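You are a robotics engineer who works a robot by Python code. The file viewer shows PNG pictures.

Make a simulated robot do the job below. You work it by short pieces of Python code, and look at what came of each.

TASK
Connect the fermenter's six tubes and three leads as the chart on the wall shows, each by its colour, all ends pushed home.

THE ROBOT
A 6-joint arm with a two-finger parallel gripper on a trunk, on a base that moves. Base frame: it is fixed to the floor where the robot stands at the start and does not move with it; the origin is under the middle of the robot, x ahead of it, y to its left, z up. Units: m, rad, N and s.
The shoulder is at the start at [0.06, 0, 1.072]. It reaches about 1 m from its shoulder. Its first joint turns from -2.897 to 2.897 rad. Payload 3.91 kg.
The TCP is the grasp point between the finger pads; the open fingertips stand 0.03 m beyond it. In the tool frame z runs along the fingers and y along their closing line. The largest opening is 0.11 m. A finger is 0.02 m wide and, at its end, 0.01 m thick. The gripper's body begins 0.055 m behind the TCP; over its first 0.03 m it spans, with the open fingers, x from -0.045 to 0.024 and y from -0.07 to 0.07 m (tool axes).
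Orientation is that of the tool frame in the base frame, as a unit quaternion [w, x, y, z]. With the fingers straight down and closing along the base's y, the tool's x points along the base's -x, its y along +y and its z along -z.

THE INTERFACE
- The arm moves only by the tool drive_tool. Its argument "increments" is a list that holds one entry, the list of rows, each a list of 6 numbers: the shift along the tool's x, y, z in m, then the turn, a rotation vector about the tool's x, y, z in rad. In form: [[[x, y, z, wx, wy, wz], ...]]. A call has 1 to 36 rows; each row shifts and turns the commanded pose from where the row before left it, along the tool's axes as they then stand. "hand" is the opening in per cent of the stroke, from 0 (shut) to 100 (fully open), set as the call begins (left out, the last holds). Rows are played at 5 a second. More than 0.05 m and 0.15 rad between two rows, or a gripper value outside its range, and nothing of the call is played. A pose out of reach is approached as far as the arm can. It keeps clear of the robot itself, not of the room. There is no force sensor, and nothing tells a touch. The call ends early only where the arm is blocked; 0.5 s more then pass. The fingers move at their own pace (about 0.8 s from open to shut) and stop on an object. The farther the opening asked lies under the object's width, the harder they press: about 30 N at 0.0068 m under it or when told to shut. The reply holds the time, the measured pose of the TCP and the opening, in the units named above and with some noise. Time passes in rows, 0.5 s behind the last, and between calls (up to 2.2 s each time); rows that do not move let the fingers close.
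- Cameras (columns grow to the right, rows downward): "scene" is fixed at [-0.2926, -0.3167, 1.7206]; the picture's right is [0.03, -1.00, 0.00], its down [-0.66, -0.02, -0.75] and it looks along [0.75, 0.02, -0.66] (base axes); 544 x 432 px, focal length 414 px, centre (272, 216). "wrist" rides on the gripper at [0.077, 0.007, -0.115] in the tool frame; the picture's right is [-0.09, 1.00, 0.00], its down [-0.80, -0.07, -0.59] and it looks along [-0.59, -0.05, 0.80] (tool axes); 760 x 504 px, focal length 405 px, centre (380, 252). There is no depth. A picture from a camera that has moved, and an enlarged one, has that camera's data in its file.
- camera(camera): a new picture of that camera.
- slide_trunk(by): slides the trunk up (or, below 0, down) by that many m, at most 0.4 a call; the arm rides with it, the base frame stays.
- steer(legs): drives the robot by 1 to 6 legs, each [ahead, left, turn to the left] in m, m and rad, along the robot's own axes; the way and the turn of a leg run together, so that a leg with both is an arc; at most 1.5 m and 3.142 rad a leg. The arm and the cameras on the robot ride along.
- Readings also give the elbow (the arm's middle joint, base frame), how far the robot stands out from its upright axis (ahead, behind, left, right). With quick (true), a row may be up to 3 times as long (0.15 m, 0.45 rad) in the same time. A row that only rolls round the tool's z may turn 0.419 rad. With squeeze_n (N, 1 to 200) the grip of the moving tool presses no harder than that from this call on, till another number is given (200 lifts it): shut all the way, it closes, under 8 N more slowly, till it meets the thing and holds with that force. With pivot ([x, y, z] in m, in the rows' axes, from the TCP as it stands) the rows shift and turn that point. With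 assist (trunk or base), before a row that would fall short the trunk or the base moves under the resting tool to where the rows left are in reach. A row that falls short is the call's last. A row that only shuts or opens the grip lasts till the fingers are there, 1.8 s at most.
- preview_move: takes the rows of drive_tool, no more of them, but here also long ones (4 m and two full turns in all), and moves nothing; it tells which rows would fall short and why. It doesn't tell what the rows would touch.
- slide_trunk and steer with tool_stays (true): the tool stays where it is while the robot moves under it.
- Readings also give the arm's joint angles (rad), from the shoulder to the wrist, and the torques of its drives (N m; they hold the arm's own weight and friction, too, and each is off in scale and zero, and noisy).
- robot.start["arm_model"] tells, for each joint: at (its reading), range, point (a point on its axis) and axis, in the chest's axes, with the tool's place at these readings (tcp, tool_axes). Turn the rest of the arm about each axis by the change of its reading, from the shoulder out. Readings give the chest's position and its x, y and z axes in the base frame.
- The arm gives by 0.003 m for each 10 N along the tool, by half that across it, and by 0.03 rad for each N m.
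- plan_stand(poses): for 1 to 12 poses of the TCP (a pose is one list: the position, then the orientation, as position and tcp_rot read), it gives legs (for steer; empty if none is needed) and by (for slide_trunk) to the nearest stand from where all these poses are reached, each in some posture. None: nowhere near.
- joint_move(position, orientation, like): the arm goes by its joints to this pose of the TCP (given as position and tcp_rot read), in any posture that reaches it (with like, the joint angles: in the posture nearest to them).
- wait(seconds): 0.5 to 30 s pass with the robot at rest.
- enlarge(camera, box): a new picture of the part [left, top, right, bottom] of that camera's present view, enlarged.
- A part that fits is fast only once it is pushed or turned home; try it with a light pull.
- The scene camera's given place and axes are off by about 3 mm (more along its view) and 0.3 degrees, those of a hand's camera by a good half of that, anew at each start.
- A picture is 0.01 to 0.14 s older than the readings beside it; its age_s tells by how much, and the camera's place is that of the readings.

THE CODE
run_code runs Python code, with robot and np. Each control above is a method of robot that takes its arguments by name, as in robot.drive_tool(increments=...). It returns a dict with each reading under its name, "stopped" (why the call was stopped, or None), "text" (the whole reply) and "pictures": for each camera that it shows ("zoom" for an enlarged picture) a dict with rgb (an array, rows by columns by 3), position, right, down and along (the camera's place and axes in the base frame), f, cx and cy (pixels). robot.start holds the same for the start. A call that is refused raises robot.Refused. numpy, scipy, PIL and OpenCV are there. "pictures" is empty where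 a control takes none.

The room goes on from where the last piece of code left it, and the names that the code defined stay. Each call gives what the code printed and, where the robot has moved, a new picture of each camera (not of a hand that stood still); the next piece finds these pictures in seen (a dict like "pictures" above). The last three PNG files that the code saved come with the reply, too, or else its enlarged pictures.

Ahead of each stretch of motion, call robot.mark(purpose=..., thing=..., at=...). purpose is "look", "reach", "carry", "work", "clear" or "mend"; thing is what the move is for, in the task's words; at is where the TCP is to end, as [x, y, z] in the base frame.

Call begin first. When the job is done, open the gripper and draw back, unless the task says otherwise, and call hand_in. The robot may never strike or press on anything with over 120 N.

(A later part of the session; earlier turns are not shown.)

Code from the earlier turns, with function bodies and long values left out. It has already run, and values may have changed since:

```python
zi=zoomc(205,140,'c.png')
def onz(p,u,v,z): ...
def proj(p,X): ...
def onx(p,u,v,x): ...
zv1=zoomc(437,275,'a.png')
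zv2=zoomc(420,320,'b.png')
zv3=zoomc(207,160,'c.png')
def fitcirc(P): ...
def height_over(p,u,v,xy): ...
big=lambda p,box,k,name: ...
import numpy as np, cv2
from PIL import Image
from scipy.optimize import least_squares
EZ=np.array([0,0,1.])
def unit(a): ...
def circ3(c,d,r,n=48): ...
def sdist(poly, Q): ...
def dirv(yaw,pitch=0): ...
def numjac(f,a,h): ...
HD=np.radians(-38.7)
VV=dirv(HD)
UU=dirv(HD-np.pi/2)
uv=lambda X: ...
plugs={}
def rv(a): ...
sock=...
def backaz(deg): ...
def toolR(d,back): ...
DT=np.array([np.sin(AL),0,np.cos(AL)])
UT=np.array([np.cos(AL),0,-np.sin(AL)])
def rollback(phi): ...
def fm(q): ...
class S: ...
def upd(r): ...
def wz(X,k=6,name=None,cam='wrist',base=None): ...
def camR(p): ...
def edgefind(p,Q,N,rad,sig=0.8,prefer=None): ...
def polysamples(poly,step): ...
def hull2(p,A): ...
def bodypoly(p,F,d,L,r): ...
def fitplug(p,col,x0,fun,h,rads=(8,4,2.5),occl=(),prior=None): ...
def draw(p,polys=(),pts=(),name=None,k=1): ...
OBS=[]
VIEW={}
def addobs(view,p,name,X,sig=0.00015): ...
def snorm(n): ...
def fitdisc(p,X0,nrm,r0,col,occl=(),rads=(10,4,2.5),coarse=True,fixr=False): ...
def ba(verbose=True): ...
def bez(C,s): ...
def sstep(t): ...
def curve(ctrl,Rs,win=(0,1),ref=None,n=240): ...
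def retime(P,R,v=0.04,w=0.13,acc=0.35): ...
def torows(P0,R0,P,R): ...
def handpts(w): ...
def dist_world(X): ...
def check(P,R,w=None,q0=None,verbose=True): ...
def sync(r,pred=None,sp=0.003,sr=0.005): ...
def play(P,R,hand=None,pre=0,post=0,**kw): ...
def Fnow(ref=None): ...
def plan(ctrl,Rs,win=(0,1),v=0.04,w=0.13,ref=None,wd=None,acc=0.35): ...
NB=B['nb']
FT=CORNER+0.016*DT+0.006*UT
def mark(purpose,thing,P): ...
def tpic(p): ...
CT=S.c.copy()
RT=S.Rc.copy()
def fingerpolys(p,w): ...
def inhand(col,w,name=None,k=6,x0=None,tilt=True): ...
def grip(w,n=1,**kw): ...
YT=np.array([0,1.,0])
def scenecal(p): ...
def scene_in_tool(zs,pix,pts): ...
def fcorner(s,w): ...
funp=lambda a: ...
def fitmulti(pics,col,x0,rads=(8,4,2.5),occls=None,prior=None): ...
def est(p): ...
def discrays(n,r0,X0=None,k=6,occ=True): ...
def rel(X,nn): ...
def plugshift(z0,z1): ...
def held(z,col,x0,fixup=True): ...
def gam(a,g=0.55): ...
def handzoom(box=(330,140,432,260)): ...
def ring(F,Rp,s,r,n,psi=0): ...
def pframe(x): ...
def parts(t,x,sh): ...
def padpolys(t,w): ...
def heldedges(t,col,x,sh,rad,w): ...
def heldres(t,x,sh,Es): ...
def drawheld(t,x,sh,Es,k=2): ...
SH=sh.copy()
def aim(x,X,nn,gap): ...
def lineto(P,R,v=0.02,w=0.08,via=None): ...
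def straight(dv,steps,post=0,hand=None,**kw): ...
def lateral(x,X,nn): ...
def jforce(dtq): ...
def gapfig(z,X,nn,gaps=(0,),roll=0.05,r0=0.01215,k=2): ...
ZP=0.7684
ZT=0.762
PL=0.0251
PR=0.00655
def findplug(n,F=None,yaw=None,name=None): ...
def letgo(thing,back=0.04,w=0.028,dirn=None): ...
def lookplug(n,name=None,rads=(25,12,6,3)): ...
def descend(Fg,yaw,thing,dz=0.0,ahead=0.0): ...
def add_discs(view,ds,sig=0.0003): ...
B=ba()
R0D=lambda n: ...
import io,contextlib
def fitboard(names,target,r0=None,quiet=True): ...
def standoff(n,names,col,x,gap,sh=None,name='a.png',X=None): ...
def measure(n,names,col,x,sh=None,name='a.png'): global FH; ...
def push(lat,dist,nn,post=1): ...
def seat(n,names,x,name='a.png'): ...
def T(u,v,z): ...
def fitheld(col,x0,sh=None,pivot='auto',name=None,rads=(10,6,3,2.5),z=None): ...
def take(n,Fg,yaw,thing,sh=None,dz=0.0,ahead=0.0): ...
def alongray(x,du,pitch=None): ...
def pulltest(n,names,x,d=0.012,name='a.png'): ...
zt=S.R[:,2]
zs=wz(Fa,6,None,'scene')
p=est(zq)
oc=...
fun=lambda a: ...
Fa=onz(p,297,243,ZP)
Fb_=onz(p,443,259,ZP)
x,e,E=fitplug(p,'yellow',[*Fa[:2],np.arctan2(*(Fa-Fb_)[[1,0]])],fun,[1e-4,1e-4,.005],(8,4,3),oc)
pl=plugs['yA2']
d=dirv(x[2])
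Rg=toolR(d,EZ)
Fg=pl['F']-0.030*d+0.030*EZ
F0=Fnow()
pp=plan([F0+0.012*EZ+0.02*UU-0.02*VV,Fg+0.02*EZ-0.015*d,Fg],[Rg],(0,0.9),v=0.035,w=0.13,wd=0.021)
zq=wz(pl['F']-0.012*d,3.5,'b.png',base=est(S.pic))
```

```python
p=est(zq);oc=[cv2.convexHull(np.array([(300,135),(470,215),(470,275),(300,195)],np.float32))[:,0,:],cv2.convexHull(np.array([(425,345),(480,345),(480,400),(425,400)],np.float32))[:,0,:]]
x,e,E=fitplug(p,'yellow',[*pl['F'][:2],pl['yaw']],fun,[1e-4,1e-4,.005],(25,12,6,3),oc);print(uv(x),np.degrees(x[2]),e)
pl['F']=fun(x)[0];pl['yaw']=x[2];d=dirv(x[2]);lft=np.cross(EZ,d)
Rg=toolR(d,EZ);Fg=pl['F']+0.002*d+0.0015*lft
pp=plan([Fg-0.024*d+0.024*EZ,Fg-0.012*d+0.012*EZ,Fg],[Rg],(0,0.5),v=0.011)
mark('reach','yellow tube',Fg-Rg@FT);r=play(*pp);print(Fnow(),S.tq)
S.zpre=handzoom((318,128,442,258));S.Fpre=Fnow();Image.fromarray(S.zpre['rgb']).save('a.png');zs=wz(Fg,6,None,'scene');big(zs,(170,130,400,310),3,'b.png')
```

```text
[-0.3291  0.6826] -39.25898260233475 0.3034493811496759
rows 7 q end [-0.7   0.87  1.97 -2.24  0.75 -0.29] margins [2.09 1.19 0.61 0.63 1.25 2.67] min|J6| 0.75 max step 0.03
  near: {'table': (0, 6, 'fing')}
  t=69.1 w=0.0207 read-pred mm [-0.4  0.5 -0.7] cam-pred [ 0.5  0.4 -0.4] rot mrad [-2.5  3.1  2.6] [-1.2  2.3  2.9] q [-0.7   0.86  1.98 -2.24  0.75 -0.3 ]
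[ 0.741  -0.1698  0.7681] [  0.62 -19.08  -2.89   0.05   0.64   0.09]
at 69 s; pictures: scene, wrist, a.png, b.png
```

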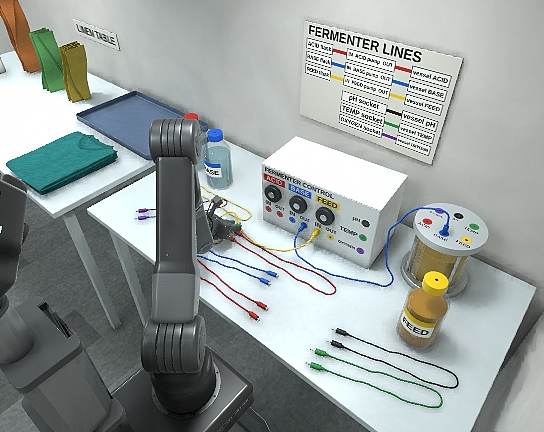

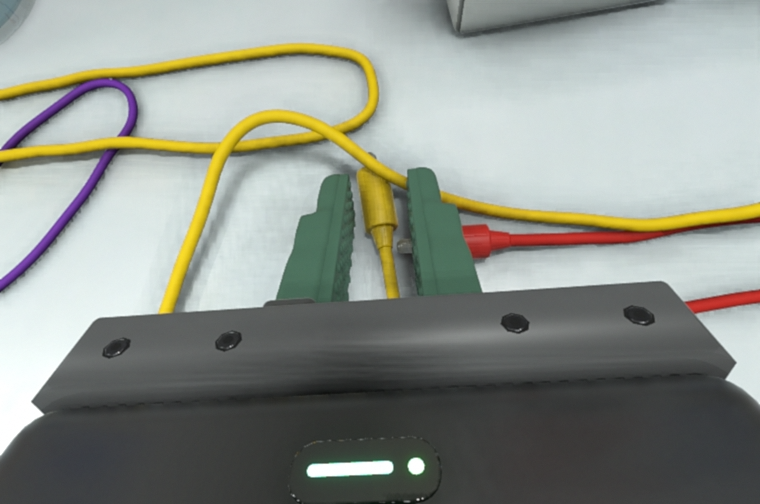

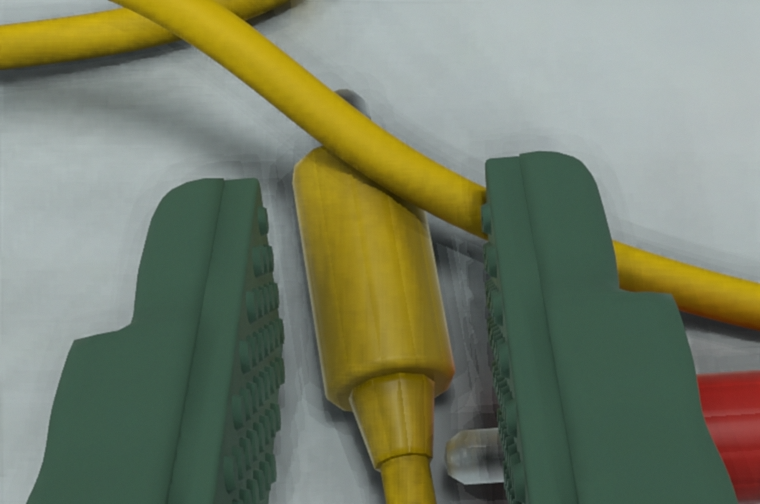

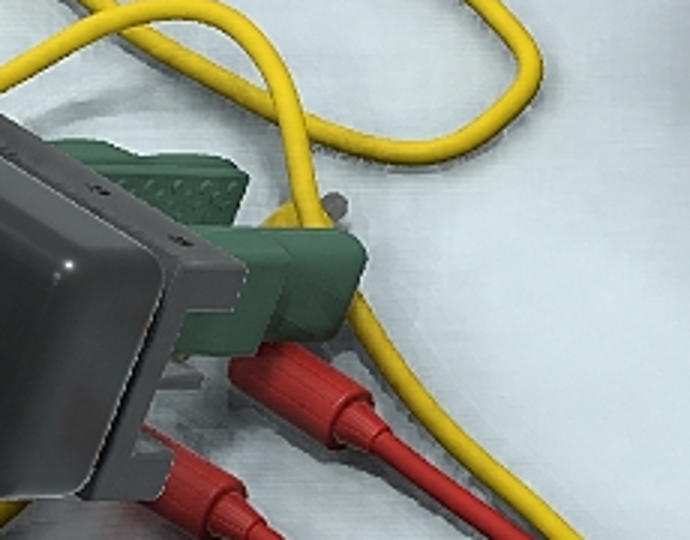

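```python
r=grip(0);z=handzoom((318,128,442,258));Image.fromarray(z['rgb']).save('a.png')
```

```text
t=69.7 w=0.0121 read-pred mm [ 0.2 -1.4  1.8] cam-pred [ 0.4 -0.2  1.3] rot mrad [ 0.3 -5.3  1.9] [-0.  -5.4 -0.1] q [-0.7   0.86  1.98 -2.25  0.75 -0.28]
at 70 s; pictures: scene, wrist, a.png
```

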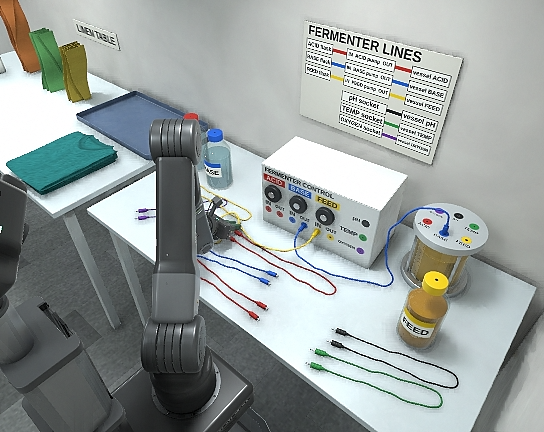

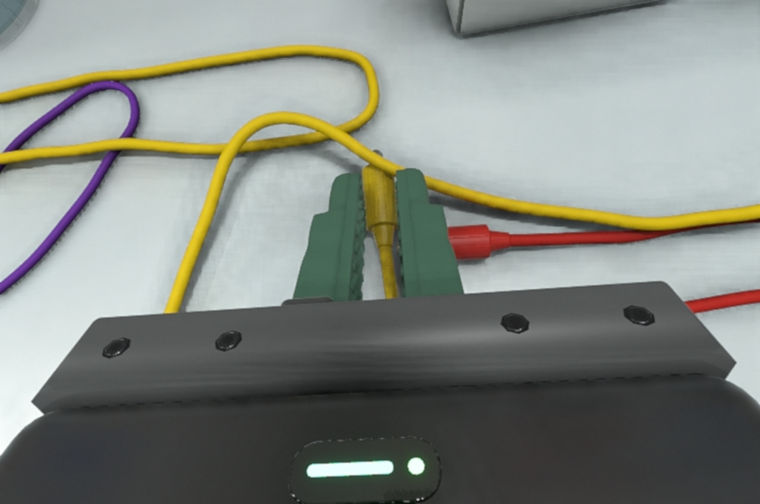

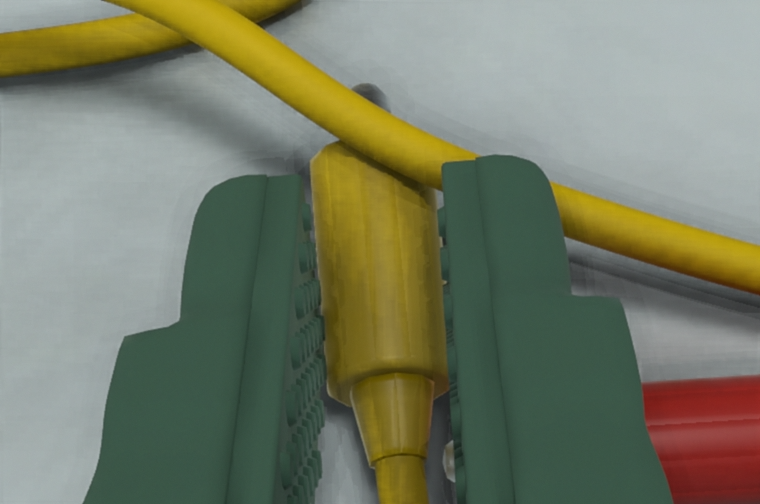

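```python
S.piv=-0.0005
F0=Fnow();zt=S.R[:,2]
pp=plan([F0-0.04*zt,F0-0.075*zt+0.015*EZ],[S.R],(0,1),v=0.02)
Rv=toolR(-EZ,backaz(-55));mark('carry','yellow tube',sock['fF']-Rv@FT);r=play(*pp)
xg=fitheld('yellow',[0,0,0,0,0,0],name='a.png')
zc_=scenecal(zv1);c,e=fitcirc([onz(scenecal(zv2),u,v,ZT) for u,v in [(128,285),(137,325),(170,363),(220,386),(270,393),(320,379),(352,350)]]);sock['fF']=height_over(zc_,267,244.5,c[:2]);print(sock['fF'],uv(sock['fF']))
Fv=sock['fF']+0.05*EZ;F0=Fnow()
pp=plan([F0+0.10*EZ-0.02*VV,T(-0.1,0.56,1.08),Fv+0.07*EZ-0.12*UU-0.03*VV,Fv+0.04*EZ,Fv],[Rv],(0.05,0.88),v=0.04)
```

```text
rows 7 q end [-0.85  0.68  2.11 -2.03  0.76 -0.39] margins [2.01 1.21 0.55 0.64 1.24 2.61] min|J6| 0.75 max step 0.04
  near: {'table': (4, 0, 'fing')}
  t=71.7 w=0.0121 read-pred mm [-1.7  0.9  0.2] cam-pred [-0.1  0.4  0.7] rot mrad [-1.3 -3.9  0.9] [-0.8 -5.3  1. ] q [-0.84  0.68  2.11 -2.04  0.76 -0.38]
  held: ahead 0.62 side -0.43 up 0.86 yaw -29 pitch 9 roll -179 | tip up 0.94 pivot up 0.67 bias -0.46 res 0.46
[ 0.333  -0.6741  0.9808] [0.3179 0.6813]
rows 25 q end [ 0.78  0.61  0.93  0.6   1.48 -1.41] margins [2.   1.39 0.47 0.87 0.51 1.2 ] min|J6| 0.61 max step 0.19
  near: {}
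at 72 s; pictures: scene, wrist, a.png
```

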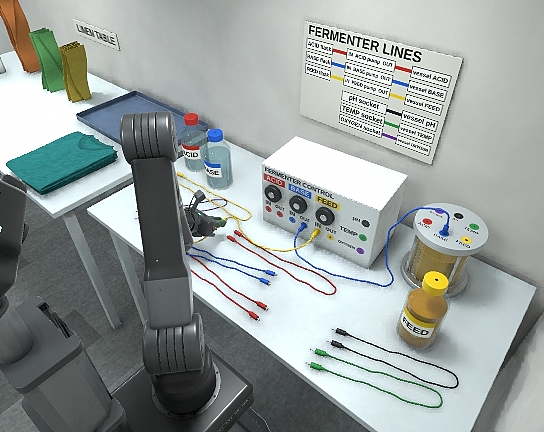

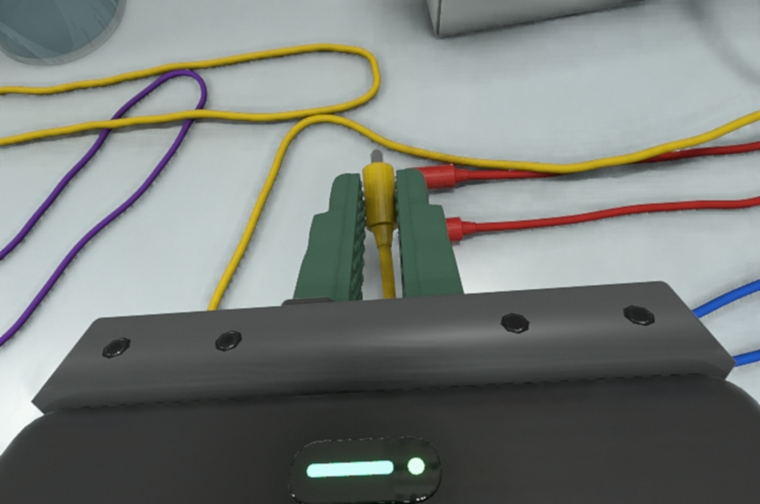

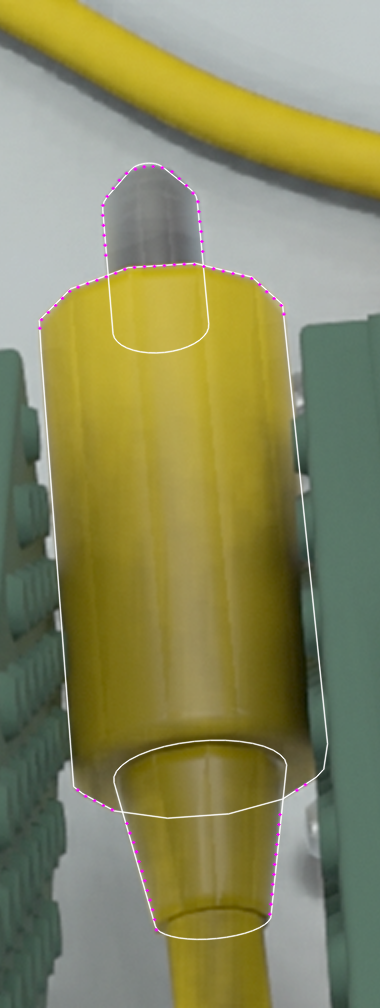

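```python
r=play(*pp)
xh=fitheld('yellow',xg);FH=pframe(xh)[0]
z=wz(sock['fF'],3.2,'a.png',base=est(S.pic));zs=wz(sock['fF']+0.02*EZ,6,'b.png','scene')
```

```text
t=77.7 w=0.0121 read-pred mm [ 2.  -2.  -3.6] cam-pred [ 2.6 -3.  -3.5] rot mrad [8.6 3.1 4.4] [7.2 2.  4.2] q [ 0.77  0.62  0.93  0.6   1.49 -1.4 ]
  held: ahead 0.85 side -0.25 up 1.19 yaw -17 pitch 20 roll -147 | tip up 1.38 pivot up 0.77 bias -0.56 res 0.60
at 78 s; pictures: scene, wrist, a.png, b.png
```

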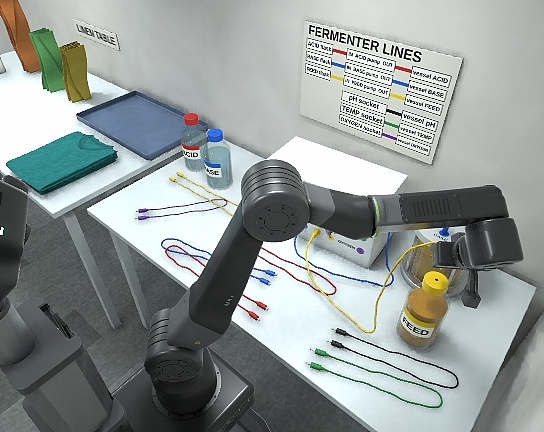

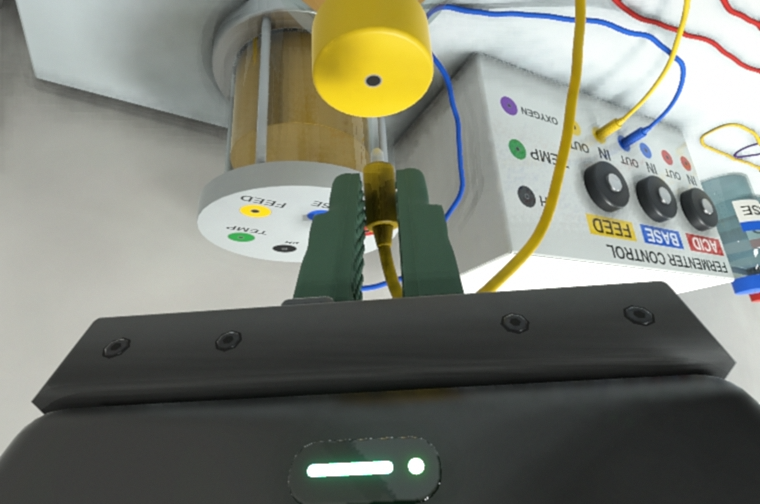

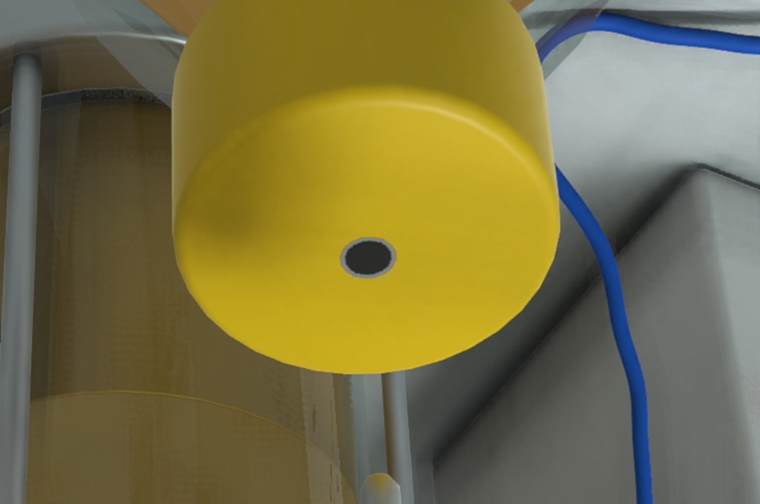

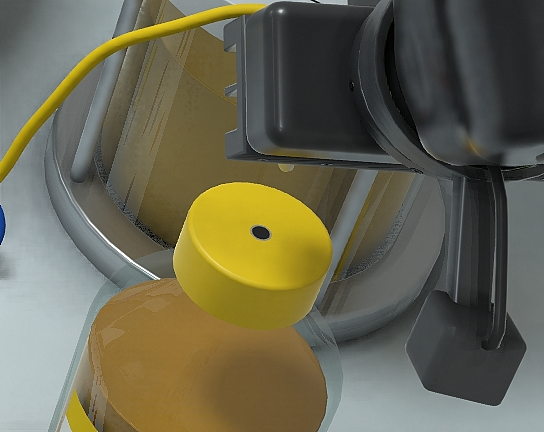

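```python
def holefit(p,X0,r0=0.0031):
    C,r_,e,E=fitdisc(p,X0,-EZ,r0,'black',rads=(3,2,2));return C,r_,e
def wobs(view,z,n,C,sig=0.0003):
    p=est(z);addobs(view,z,n,z['position']+camR(z)@camR(p).T@(C-p['position']),sig)
def capobs(n,view,others):
    z=wz(sock[n],6,None,base=est(S.pic));C,r_,e=holefit(est(z),sock[n]);wobs(view,z,n,C);print('wrist hole',C,r_,e)
    zs=wz(sock[n],6,None,'scene');pc=scenecal(zs);Cs,r_,e=holefit(pc,sock[n]);print('scene hole',Cs,r_,e)
    if not any(o[0]=='scene' and o[1]==n for o in OBS):addobs('scene',zs,n,zs['position']+camR(zs)@camR(pc).T@(Cs-pc['position']),0.0001)
    ds=[discrays(m,R0D(m)) for m in others];add_discs(view,ds);print([(d['n'],round(d['e'],2),round(d['r']*1000,2)) for d in ds])
    return z,C
_ba=ba
def ba2():
    global B
    keep={l:sock[l].copy() for l in sock}
    buf=io.StringIO()
    with contextlib.redirect_stdout(buf):B=_ba()
    print('\n'.join(buf.getvalue().splitlines()[:3]))
def inview(view,n):
    """landmark n of the adjustment, in the camera frame of that view -> present blended frame"""
    P0,R0=VIEW[view];T_=B['V'][view]+B['m'];Pc=P0+R0@T_[:3];Rc=R0@rv(T_[3:]);c=Rc.T@(B['X'][n]-Pc)
    return S.P+S.R@(CT+RT@c)
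import inspect
src=None
zq,C=capobs('fF','w6',['OX','TE','pH','vF','vT','vP','bI','aO','aI'])
```

```text
wrist hole [ 0.3347 -0.6761  0.9808] 0.0032921864093630837 0.2694216488233064
scene hole [ 0.3329 -0.6741  0.9808] 0.003278714342552428 0.13945764111651526
[('OX', np.float64(0.15), np.float64(11.99)), ('TE', np.float64(0.2), np.float64(12.05)), ('pH', np.float64(0.15), np.float64(12.03)), ('vF', np.float64(0.1), np.float64(12.93)), ('vT', np.float64(0.07), np.float64(12.89)), ('vP', np.float64(0.19), np.float64(12.84)), ('bI', np.float64(0.15), np.float64(11.95)), ('aO', np.float64(0.15), np.float64(11.94)), ('aI', np.float64(0.13), np.float64(11.92))]
at 78 s; pictures: 326_zoom.png, 327_zoom.png, 328_zoom.png
```

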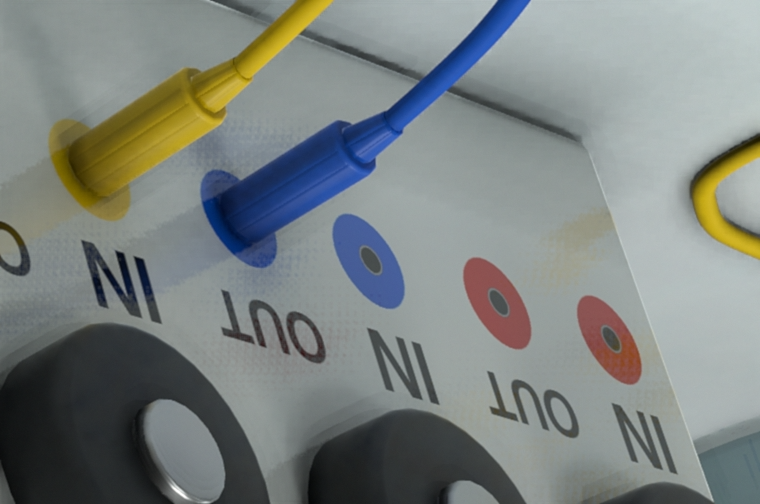

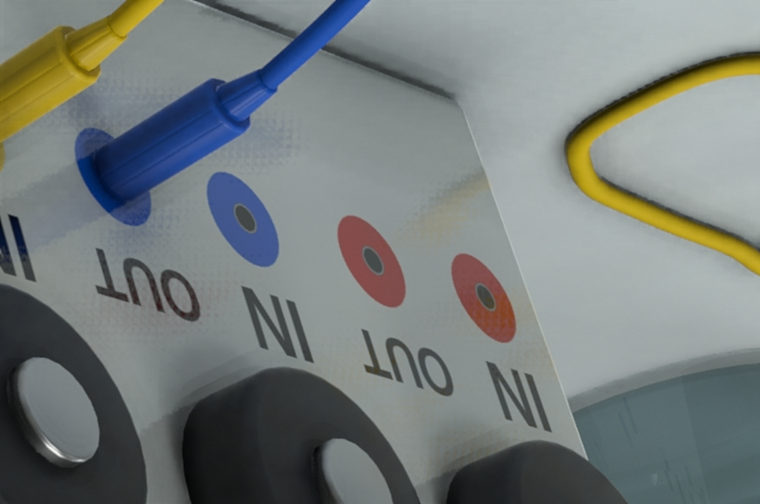

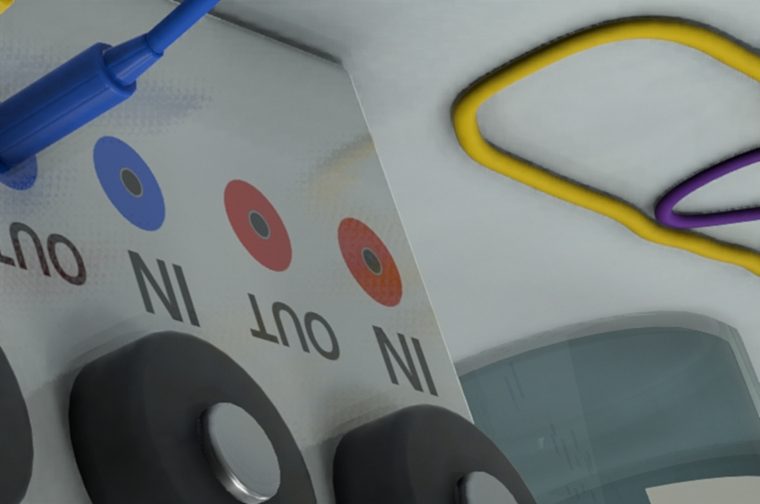

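```python
ba2();X=inview('w6','fF');print(B['X']['fF'],X);rel(X,-EZ)
def capfit(X0,r0=None,name=None):
    """cap size from its side outlines; with r0 given, the depth along the hole's ray"""
    z=wz(X0,3,None,base=est(S.pic));p=est(z);o=p['position'];oc=fingerpolys(z,S.w)+[hull2(tpic(z),np.vstack([circ3(FH,DT,0.0085),circ3(FH-0.03*DT,DT,0.0085),circ3(FH+0.012*DT,DT,0.004)]))]
    poly=lambda a:hull2(p,np.vstack([circ3(X0+[a[0],a[1],-0.002],EZ,a[2],96),circ3(X0+[a[0],a[1],-0.02],EZ,a[2],96)]))
    a=np.array([0,0,r0 or 0.0255])
    side=unit(np.cross(X0-o,EZ))
    for rad in(12,6,3):
        Q,N=polysamples(poly(a),2.5);sd=unit(proj(p,X0+0.01*side)-proj(p,X0));k=np.abs(N@sd)>0.9
        for q in oc:k&=sdist(q,Q)>3
        Q,N=Q[k],N[k];off,st=edgefind(p,Q,N,rad);E=(Q+off[:,None]*N)[st>2]
        g=lambda b:sdist(poly([b[0]*side[0],b[0]*side[1],b[1]]),E)
        s=least_squares(g,[a[:2]@side[:2],a[2]],x_scale=1e-3,jac=lambda b:numjac(g,b,[5e-5,5e-5]),loss='cauchy',f_scale=0.7);a=np.r_[s.x[0]*side[:2],s.x[1]]
    print('  cap r %.3f off %.2f res %.2f n %d'%(a[2]*1000,s.x[0]*1000,np.median(np.abs(s.fun)),len(E)))
    if name:draw(p,[poly(a)],E,name)
    return a[2]
rc=capfit(X,name='a.png')
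```

```text
mount [-0.0233  0.0147 -0.0577  3.1375  2.6594  0.618 ] [0.7942 0.7235 1.0913 1.2638 1.0631 1.0509]
plug z 0.7673817448255028 0.0010751166635452427 row z 0.8257232778858431 lid z 0.9610293331604506 0.0012345443673842525 rms 0.28975795043195024
scene [ 0.4258  2.8732 -4.21   -1.0831 -2.6661  2.8399]
[ 0.3329 -0.6745  0.981 ] [ 0.3335 -0.676   0.9818]
  socket from plug front: ahead 44.55 side 0.03 up 0.34 mm; normal side -7.7 up -3.1 mrad
  cap r 26.969 off 0.05 res 0.51 n 158
at 78 s; pictures: a.png
```

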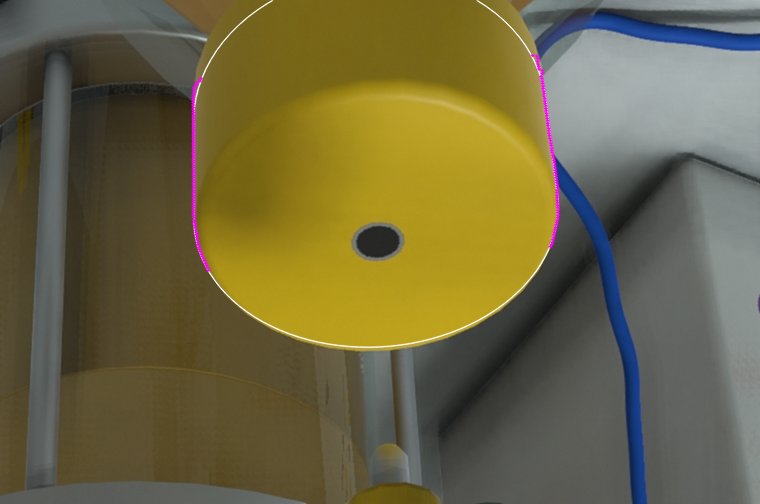

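```python
sock['fF']=X.copy()
def capmeasure(n,X0):
    z=wz(X0,6,None,base=est(S.pic));p=est(z);o=p['position']
    oc=[hull2(tpic(z),np.vstack([circ3(FH,DT,0.0075),circ3(FH+0.0105*DT,DT,0.003)]))]
    C,r_,e,E=fitdisc(p,X0,-EZ,0.0033,'black',oc,rads=(3,2,2))
    buf=io.StringIO()
    with contextlib.redirect_stdout(buf):
        rc=capfit(C);C=o+(C-o)*0.02698/rc;rc2=capfit(C)
    C=o+(C-o)*0.02698/rc2;print('  hole r %.2f e %.2f; shift'%(r_*1000,e),((C-X0)*1000).round(2),buf.getvalue().splitlines()[-1]);return C,-EZ
_fb2=fitboard
def fitboard(names,target,**k):
    if target in('fA','fB','fF'):return capmeasure(target,sock[target])
    return _fb2(names,target,**k)
xh=alongray(xh,-0.0004,0.01)
xm,X,lat,gap=standoff('fF',[],'yellow',xh,0.0145,X=X)
lat2,gap2=lateral(alongray(xm,-0.0004),X,-EZ);lt=S.R.T@lat2;print(lt[1]*1000,lt@UT*1000,gap2)
```

```text
rows 4 q end [ 0.78  0.64  0.98  0.62  1.44 -1.45] margins [2.09 1.42 0.9  2.24 0.53 1.56] min|J6| 1.44 max step 0.02
  near: {'fF': (20, 3, 'fing')}
  t=78.8 w=0.0121 read-pred mm [-0.3  0.   0.2] cam-pred [-1.1 -0.1 -0.2] rot mrad [-8.   1.5  0. ] [-6.8 -0.4  1.2] q [ 0.78  0.64  0.98  0.62  1.44 -1.45]
  held: ahead 1.02 side -0.22 up 0.95 yaw -16 pitch 20 roll -179 | tip up 1.14 pivot up 0.52 bias -0.24 res 0.34
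  hole r 3.22 e 0.32; shift [-0.59  0.84 -1.24]   cap r 26.981 off -0.05 res 0.22 n 147
  tip off: side 0.93 up -0.02  gap 15.78  tilt 10 mrad tq [ -0.2  -21.17  -9.79  -0.08  -0.13   0.2 ]
0.9227268297358883 0.3856156917797047 0.01555261288756804
at 79 s; pictures: scene, wrist, a.png
```

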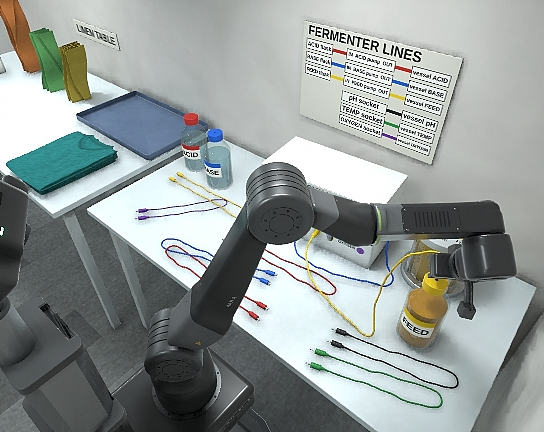

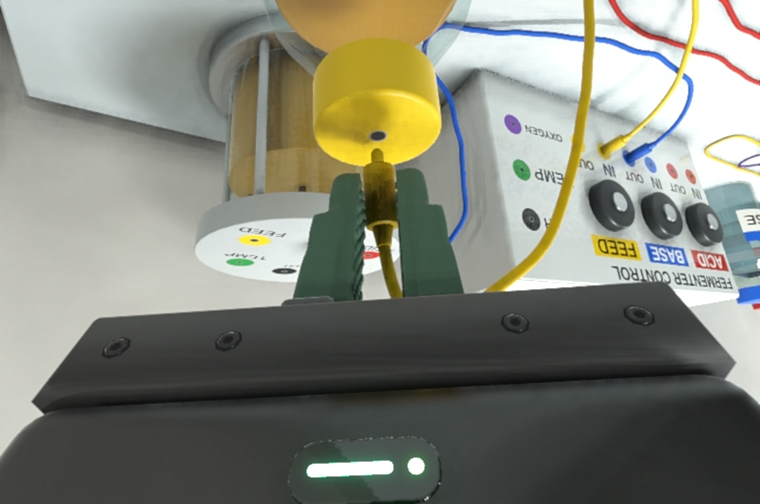

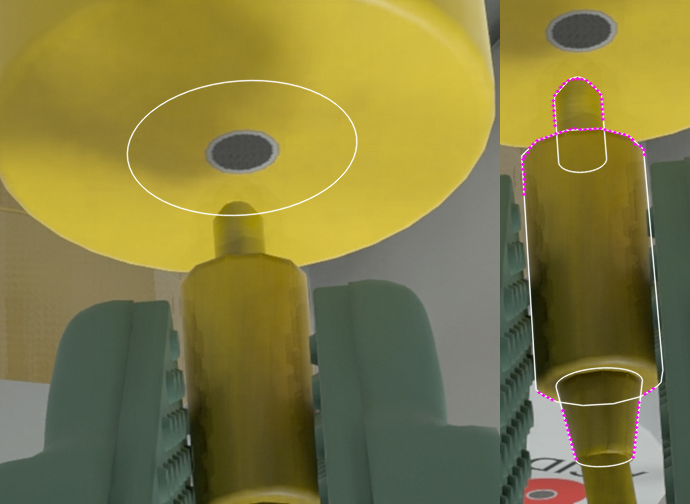

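```python
def seat(n,names,x,name='a.png'):
    nn=snorm(n);f=jforce(S.tq-S.tq0)
    if n in('fA','fB','fF'):
        X1=S.Xcap;z=wz(X1-0.006*nn,3,None,base=est(S.pic));p=est(z)
        v=S.R.T@(X1-S.P)-pframe(x)[0]
        u,v_=proj(p,X1).astype(int);a=unit(S.R@YT-nn*(nn@(S.R@YT)));Rp=np.stack([nn,a,np.cross(nn,a)],1)
        im=draw(dict(rgb=gam(z['rgb'],0.7)),[proj(p,circ3(X1-0.001*EZ,nn,0.0265,72)),proj(p,ring(X1-0.0005*nn,Rp,0,SH[0],12,0))],(),None,2)[max(0,2*(v_-130)):2*(v_+110),max(0,2*(u-230)):2*(u+230)]
    else:
        X1,_=fitboard(names,n);v=S.R.T@(X1-S.P)-pframe(x)[0]
        z=wz(X1-0.006*nn,6,None,base=est(S.pic));im=gapfig(z,X1,nn,(0.0005,),0.04,R0D(n),k=2);im=im[:im.shape[0]//2]
    print('  unslipped gap %.2f side %.2f up %.2f | force along %.1f'%(v@DT*1000,v[1]*1000,v@UT*1000,f@nn),f.round(1))
    if name:Image.fromarray(im).save(name)
    return im
S.Xcap=X.copy();xh=alongray(xm,-0.0004)
mark('work','yellow tube',S.P-EZ*gap2)
r=push(lat2,gap2+0.008,-EZ);im=seat('fF',[],xh)
```

```text
t=80.5 w=0.0121 read-pred mm [-2.7 -1.5  8.5] cam-pred [-3.3 -0.5  7.7] rot mrad [ -7.4 -19.5  -2.9] [ -7.8 -18.9  -3.1] q [ 0.79  0.65  1.01  0.64  1.4  -1.49]
  unslipped gap 0.56 side 1.43 up -2.11 | force along 17.5 [ -1.1   2.  -17.5]
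at 81 s; pictures: scene, wrist, a.png
```

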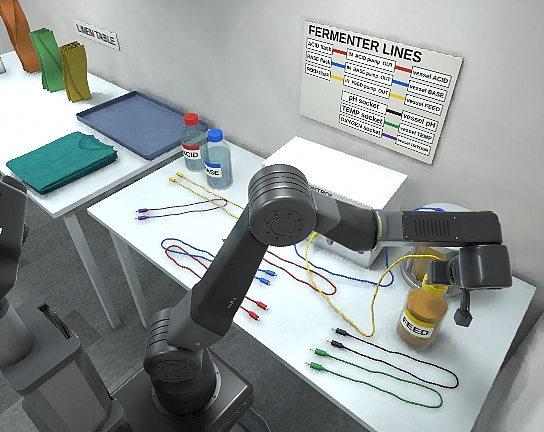

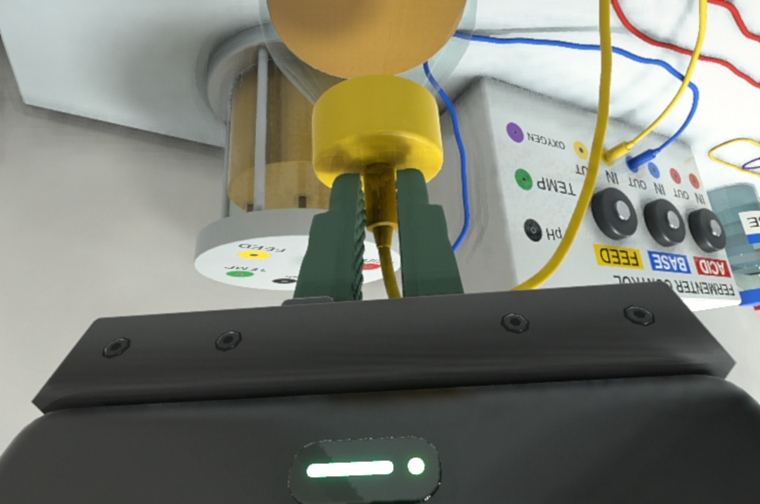

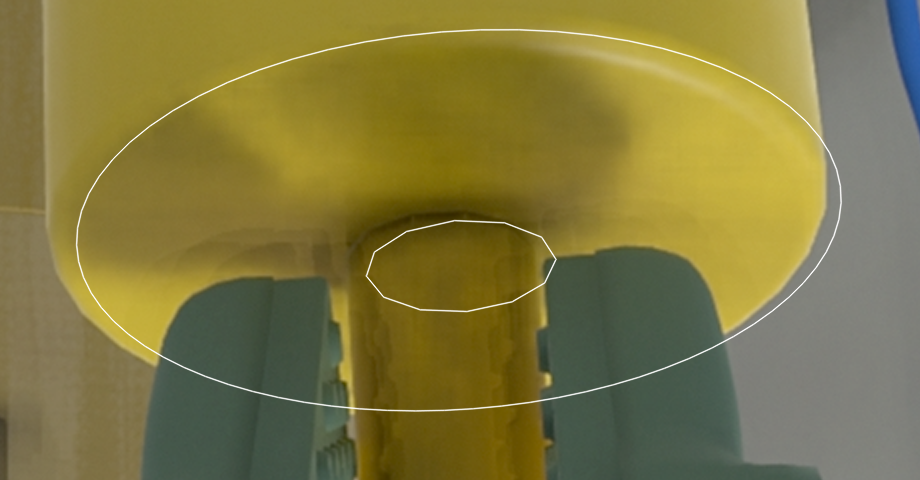

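```python
mv,im=pulltest('fF',[],xh,0.0105);print('hand moved back',mv)
z=wz(Fnow(),6,None,base=est(S.pic));Image.fromarray(gam(z['rgb'],0.7)[100:330]).save('a.png')
for n in('yB1','yB2','v1','v2'):findplug(n)
zs=wz(plugs['yB1']['F']+0.12*UU-0.08*VV,3,'b.png','scene')
```

```text
t=81.4 w=0.0120 read-pred mm [ 0.3  1.1 -8.6] cam-pred [  0.4   0.4 -10.4] rot mrad [13.6 22.1  0.1] [11.9 20.1  2.6] q [ 0.78  0.66  1.    0.62  1.42 -1.47]
  unslipped gap 1.11 side 0.23 up -2.59 | force along -4.2 [ 1.5 -0.5  4.2]
hand moved back 0.0010187850169565138
yB1 moved [-0.   0.4] 0.0 uv [-0.7228  0.7439] yaw 52.4 fit 0.07 0.14
yB2 moved [0.1 0.5] 0.1 uv [-0.7219  0.7039] yaw 53.0 fit 0.07 0.08
v1 moved [-0.1  0.7] -0.7 uv [-0.6523  0.5049] yaw 104.5 fit 0.10 0.04
v2 moved [-0.1  0.7] -0.3 uv [-0.6206  0.481 ] yaw 103.1 fit 0.09 0.09
at 81 s; pictures: scene, wrist, a.png, b.png
```

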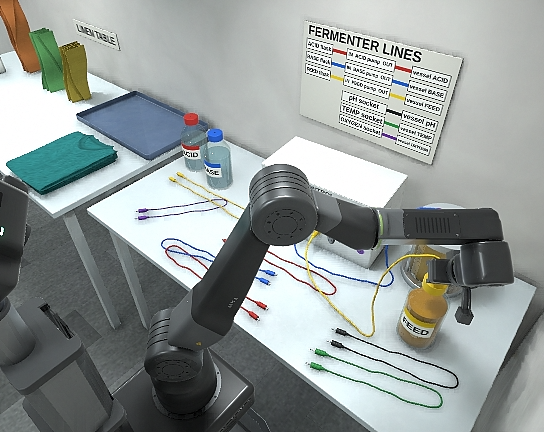

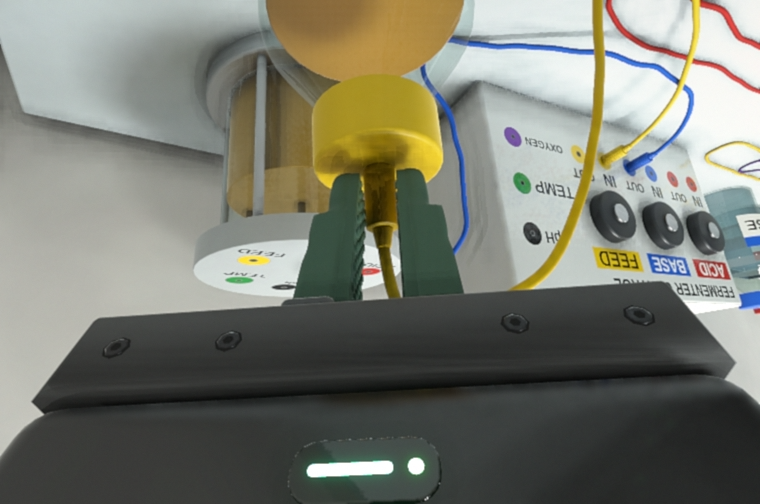

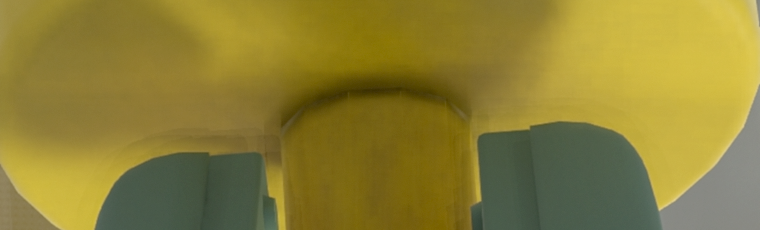

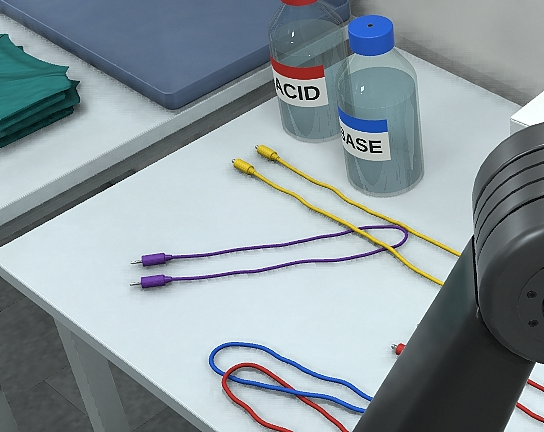

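```python
r=letgo('yellow tube',0.05)
c,e=fitcirc([onz(scenecal(zv3),u,v,ZT) for u,v in [(273,358),(290,381),(335,392),(380,386),(412,366),(423,345)]])
sock['fB']=onz(scenecal(zv3),316,49.5,0.981);sock['fA']=onz(scenecal(zi),184,73,0.981);print(uv(c),uv(sock['fB']),uv(sock['fA']))
pl=plugs['yB2'];Rg=toolR(dirv(pl['yaw']+np.radians(-3)),EZ);Fg=pl['F']+0.035*EZ;F0=Fnow();zt=S.R[:,2]
pp=plan([F0-0.10*zt,T(0.25,0.48,1.16),T(-0.35,0.52,1.05),Fg+0.07*EZ-0.04*VV,Fg],[Rg],(0.15,0.85),v=0.048)
check([pl['F']-Rg@FT],[Rg],0.028,check(*pp,verbose=False)[0][-1]);
```

```text
t=83.2 w=0.0282 read-pred mm [ 0.9 -0.3  0.9] cam-pred [ 2.1 -0.8  0.7] rot mrad [-8.9 -9.5  1.9] [-6.3 -7.9  2.8] q [ 0.83  0.62  0.94  0.62  1.52 -1.46]
[-0.5636  0.8188] [-0.5621  0.818 ] [-0.7179  0.8423]
rows 28 q end [-0.82  1.18  0.69  0.97  0.72  1.84] margins [1.99 0.88 0.65 1.82 0.38 1.16] min|J6| 0.71 max step 0.21
  near: {'table': (35, 27, 'fing'), 'fA': (44, 27, 'body'), 'fB': (4, 27, 'body')}
rows 1 q end [-0.82  1.23  0.68  1.01  0.7   1.78] margins [2.05 0.83 0.65 1.85 1.31 1.23] min|J6| 0.70 max step 0.06
  near: {'table': (0, 0, 'fing'), 'fA': (44, 0, 'body'), 'fB': (4, 0, 'body')}
at 83 s; pictures: scene, wrist
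```

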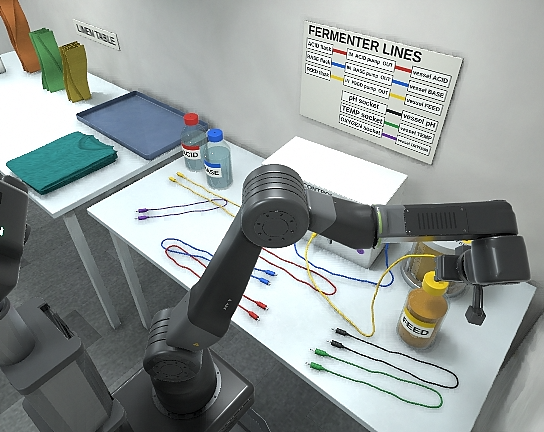

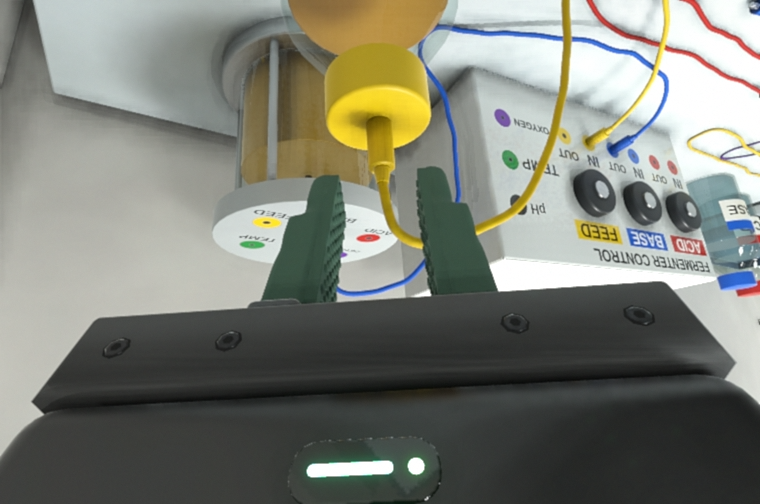

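```python
tw=tpic(S.pic)
for u,v in((736,364),(33,402),(665,282),(98,319)):print(onx(tw,u,v,0.024))
_hp=handpts
def handpts(w):
    A=_hp(w);A[36:40,3]=0.042
    return np.vstack([A,[[x,y,z,0] for x in(-.045,-.01,.024) for y in(-.07,.07) for z in(-.10,-.115)]])
Rg=toolR(dirv(pl['yaw']+np.radians(-9)),EZ);Fg=pl['F']+0.035*EZ-0.006*VV
pp=plan([F0-0.10*zt,T(0.25,0.48,1.16),T(-0.35,0.50,1.05),Fg+0.06*EZ-0.06*VV,Fg],[Rg],(0.15,0.85),v=0.048)
check([pl['F']-0.004*VV-Rg@FT],[Rg],0.028,check(*pp,verbose=False)[0][-1]);
```

```text
[ 0.024   0.0544 -0.0763]
[ 0.024  -0.0539 -0.0763]
[ 0.024   0.0544 -0.0579]
[ 0.024  -0.0537 -0.058 ]
rows 29 q end [-0.85  1.14  0.77  0.97  0.59  1.89] margins [1.99 0.92 0.74 1.79 0.38 1.11] min|J6| 0.56 max step 0.21
  near: {'table': (35, 28, 'fing'), 'fB': (18, 28, 'arm')}
rows 1 q end [-0.84  1.2   0.76  1.02  0.57  1.82] margins [2.02 0.86 0.72 1.84 1.44 1.18] min|J6| 0.57 max step 0.07
  near: {'table': (0, 0, 'fing'), 'fB': (16, 0, 'arm')}
at 83 s; pictures: scene, wrist
```

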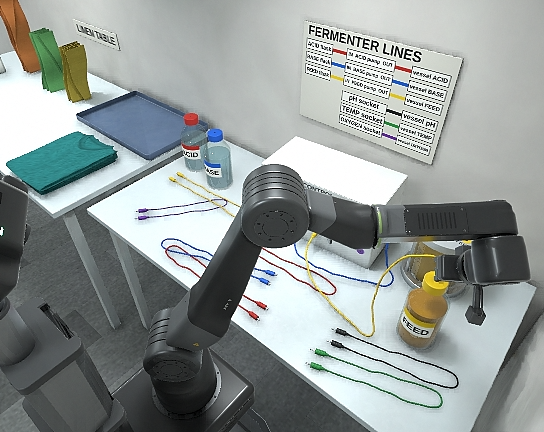

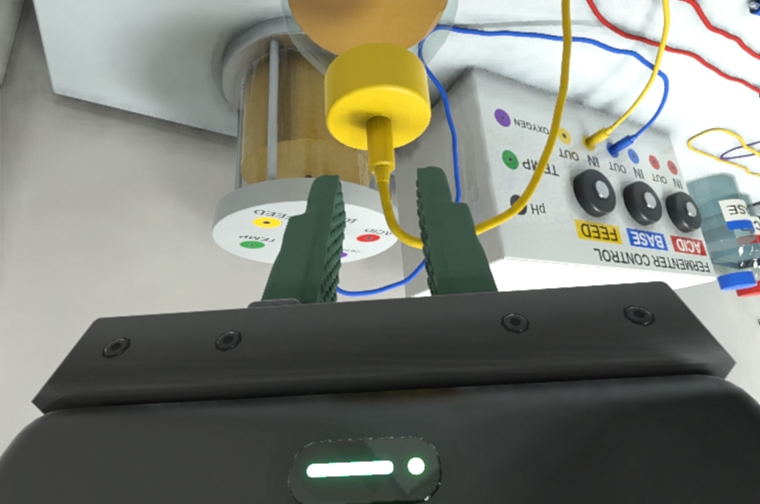

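```python
def handpts(w):
    A=_hp(w);A[36:40,3]=0.044;A[16:36,1]*=0.057/0.07
    return np.vstack([A,[[x,y,z,0] for x in(-.045,-.01,.024) for y in(-.057,.057) for z in(-.10,-.115)]])
Rg=toolR(dirv(pl['yaw']+np.radians(-5)),EZ);Fg=pl['F']+0.035*EZ-0.004*VV
pp=plan([F0-0.10*zt,T(0.25,0.48,1.16),T(-0.35,0.50,1.05),Fg+0.06*EZ-0.06*VV,Fg],[Rg],(0.15,0.85),v=0.048)
Q,mg,best=check([pl['F']-0.002*VV-Rg@FT],[Rg],0.028,check(*pp,verbose=False)[0][-1])
if best['fB'][0]>0.01:
    mark('reach','yellow tube',pl['F']-Rg@FT);r=play(*pp)
    Fg,yg=lookplug('yB2','a.png');zs=wz(pl['F']+0.1*UU+0.06*EZ,3,'b.png','scene')
```

```text
rows 29 q end [-0.83  1.16  0.72  0.97  0.67  1.85] margins [1.99 0.9  0.69 1.79 0.38 1.15] min|J6| 0.65 max step 0.21
  near: {'table': (35, 28, 'fing'), 'fB': (19, 28, 'arm')}
rows 1 q end [-0.83  1.22  0.71  1.02  0.65  1.79] margins [2.04 0.84 0.68 1.84 1.35 1.21] min|J6| 0.65 max step 0.06
  near: {'table': (0, 0, 'fing'), 'fB': (17, 0, 'arm')}
  t=90.0 w=0.0282 read-pred mm [ 3.8 -4.1  0.8] cam-pred [ 4.6 -2.3  0.2] rot mrad [-2.2 -3.6 -1.4] [-0.6 -4.  -1.8] q [-0.82  1.16  0.73  0.98  0.68  1.84]
yB2 wrist-scene [ 0.9 -1.6] 1.0 fit 0.90 n 223 L,r [25.15  6.68]
at 90 s; pictures: scene, wrist, a.png, b.png
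```

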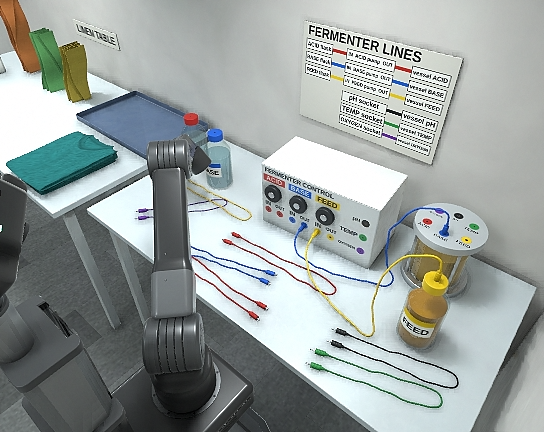

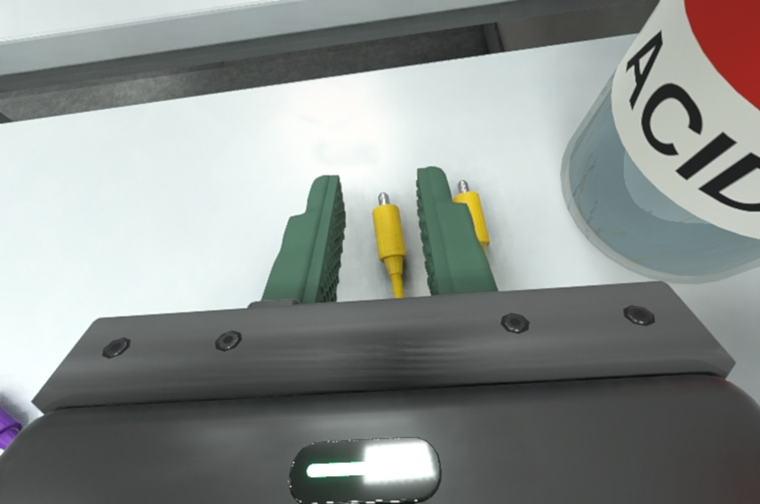

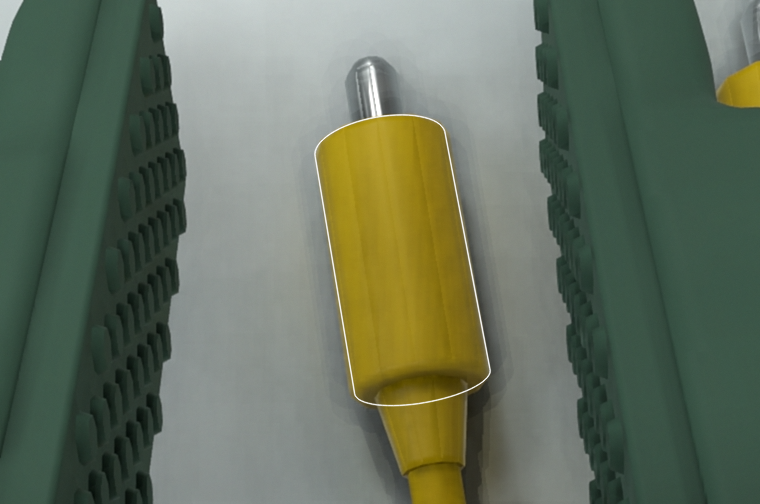

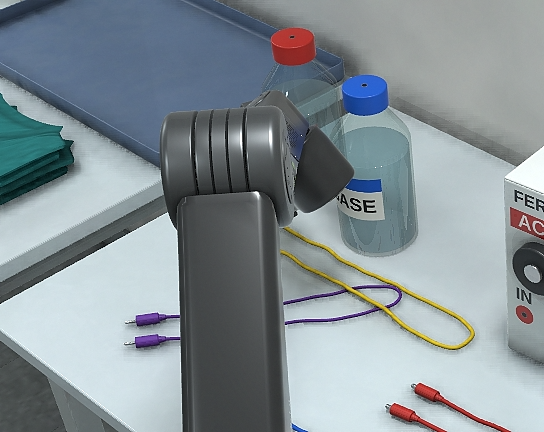

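```python
yaw=plugs['yB2']['yaw']+np.radians(-4)
xg=take('yB2',Fg-0.001*VV,yaw,'yellow tube')
F0=Fnow();Rb=toolR(NB,rollback(-10));Fb=sock['fO']-0.05*NB
pp=plan([F0+0.08*EZ-0.04*VV,T(-0.6,0.58,1.0),T(-0.3,0.58,1.06),T(-0.08,0.60,1.03)],[toolR(dirv(HD+np.radians(40)),EZ)],(0.15,1),v=0.035)
```

```text
rows 4 q end [-0.82  1.21  0.71  1.03  0.68  1.77] margins [2.04 0.85 0.67 1.84 1.32 1.17] min|J6| 0.68 max step 0.03
  near: {'table': (0, 3, 'fing'), 'fB': (12, 2, 'arm')}
  t=91.1 w=0.0282 read-pred mm [-0.9 -0.2 -1.2] cam-pred [-0.9  0.4 -0.6] rot mrad [-0.6 -1.  -5.2] [-0.5  0.  -4.4] q [-0.82  1.21  0.71  1.03  0.67  1.77]
  down at [1.0004 0.1223 0.7679] tq [  0.2  -29.77  -9.     0.27  -0.2    0.08]
  held: ahead -0.49 side 0.98 up 0.93 yaw -71 pitch 23 roll -120 | tip up 1.15 pivot up 0.45 bias -0.13 res 0.46
  t=91.9 w=0.0118 read-pred mm [-0.3 -0.3 -0.9] cam-pred [-0.2  0.4 -0.2] rot mrad [-3.1  0.9 -4.6] [-0.3  1.1 -2.8] q [-0.82  1.21  0.71  1.03  0.67  1.77]
  held: ahead -1.60 side 0.06 up 1.92 yaw 2 pitch -5 roll 2 | tip up 1.87 pivot up 2.03 bias -0.11 res 0.26
rows 24 q end [ 0.22 -0.03  1.86  0.99  0.89  1.73] margins [2.02 0.87 0.7  1.84 1.11 0.72] min|J6| 0.35 max step 0.14
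  near: {'table': (10, 0, 'fing'), 'fB': (18, 0, 'arm')}
  PREVIEW: would fall short: row 20, 21, 22 (row 20: the arm would meet the robot's body; short by 0.003 m and 0.0 rad; another posture of the arm reaches the last pose; with assist the robot looks for a place from which the rows are in reach)
at 92 s; pictures: scene, wrist, a.png
```

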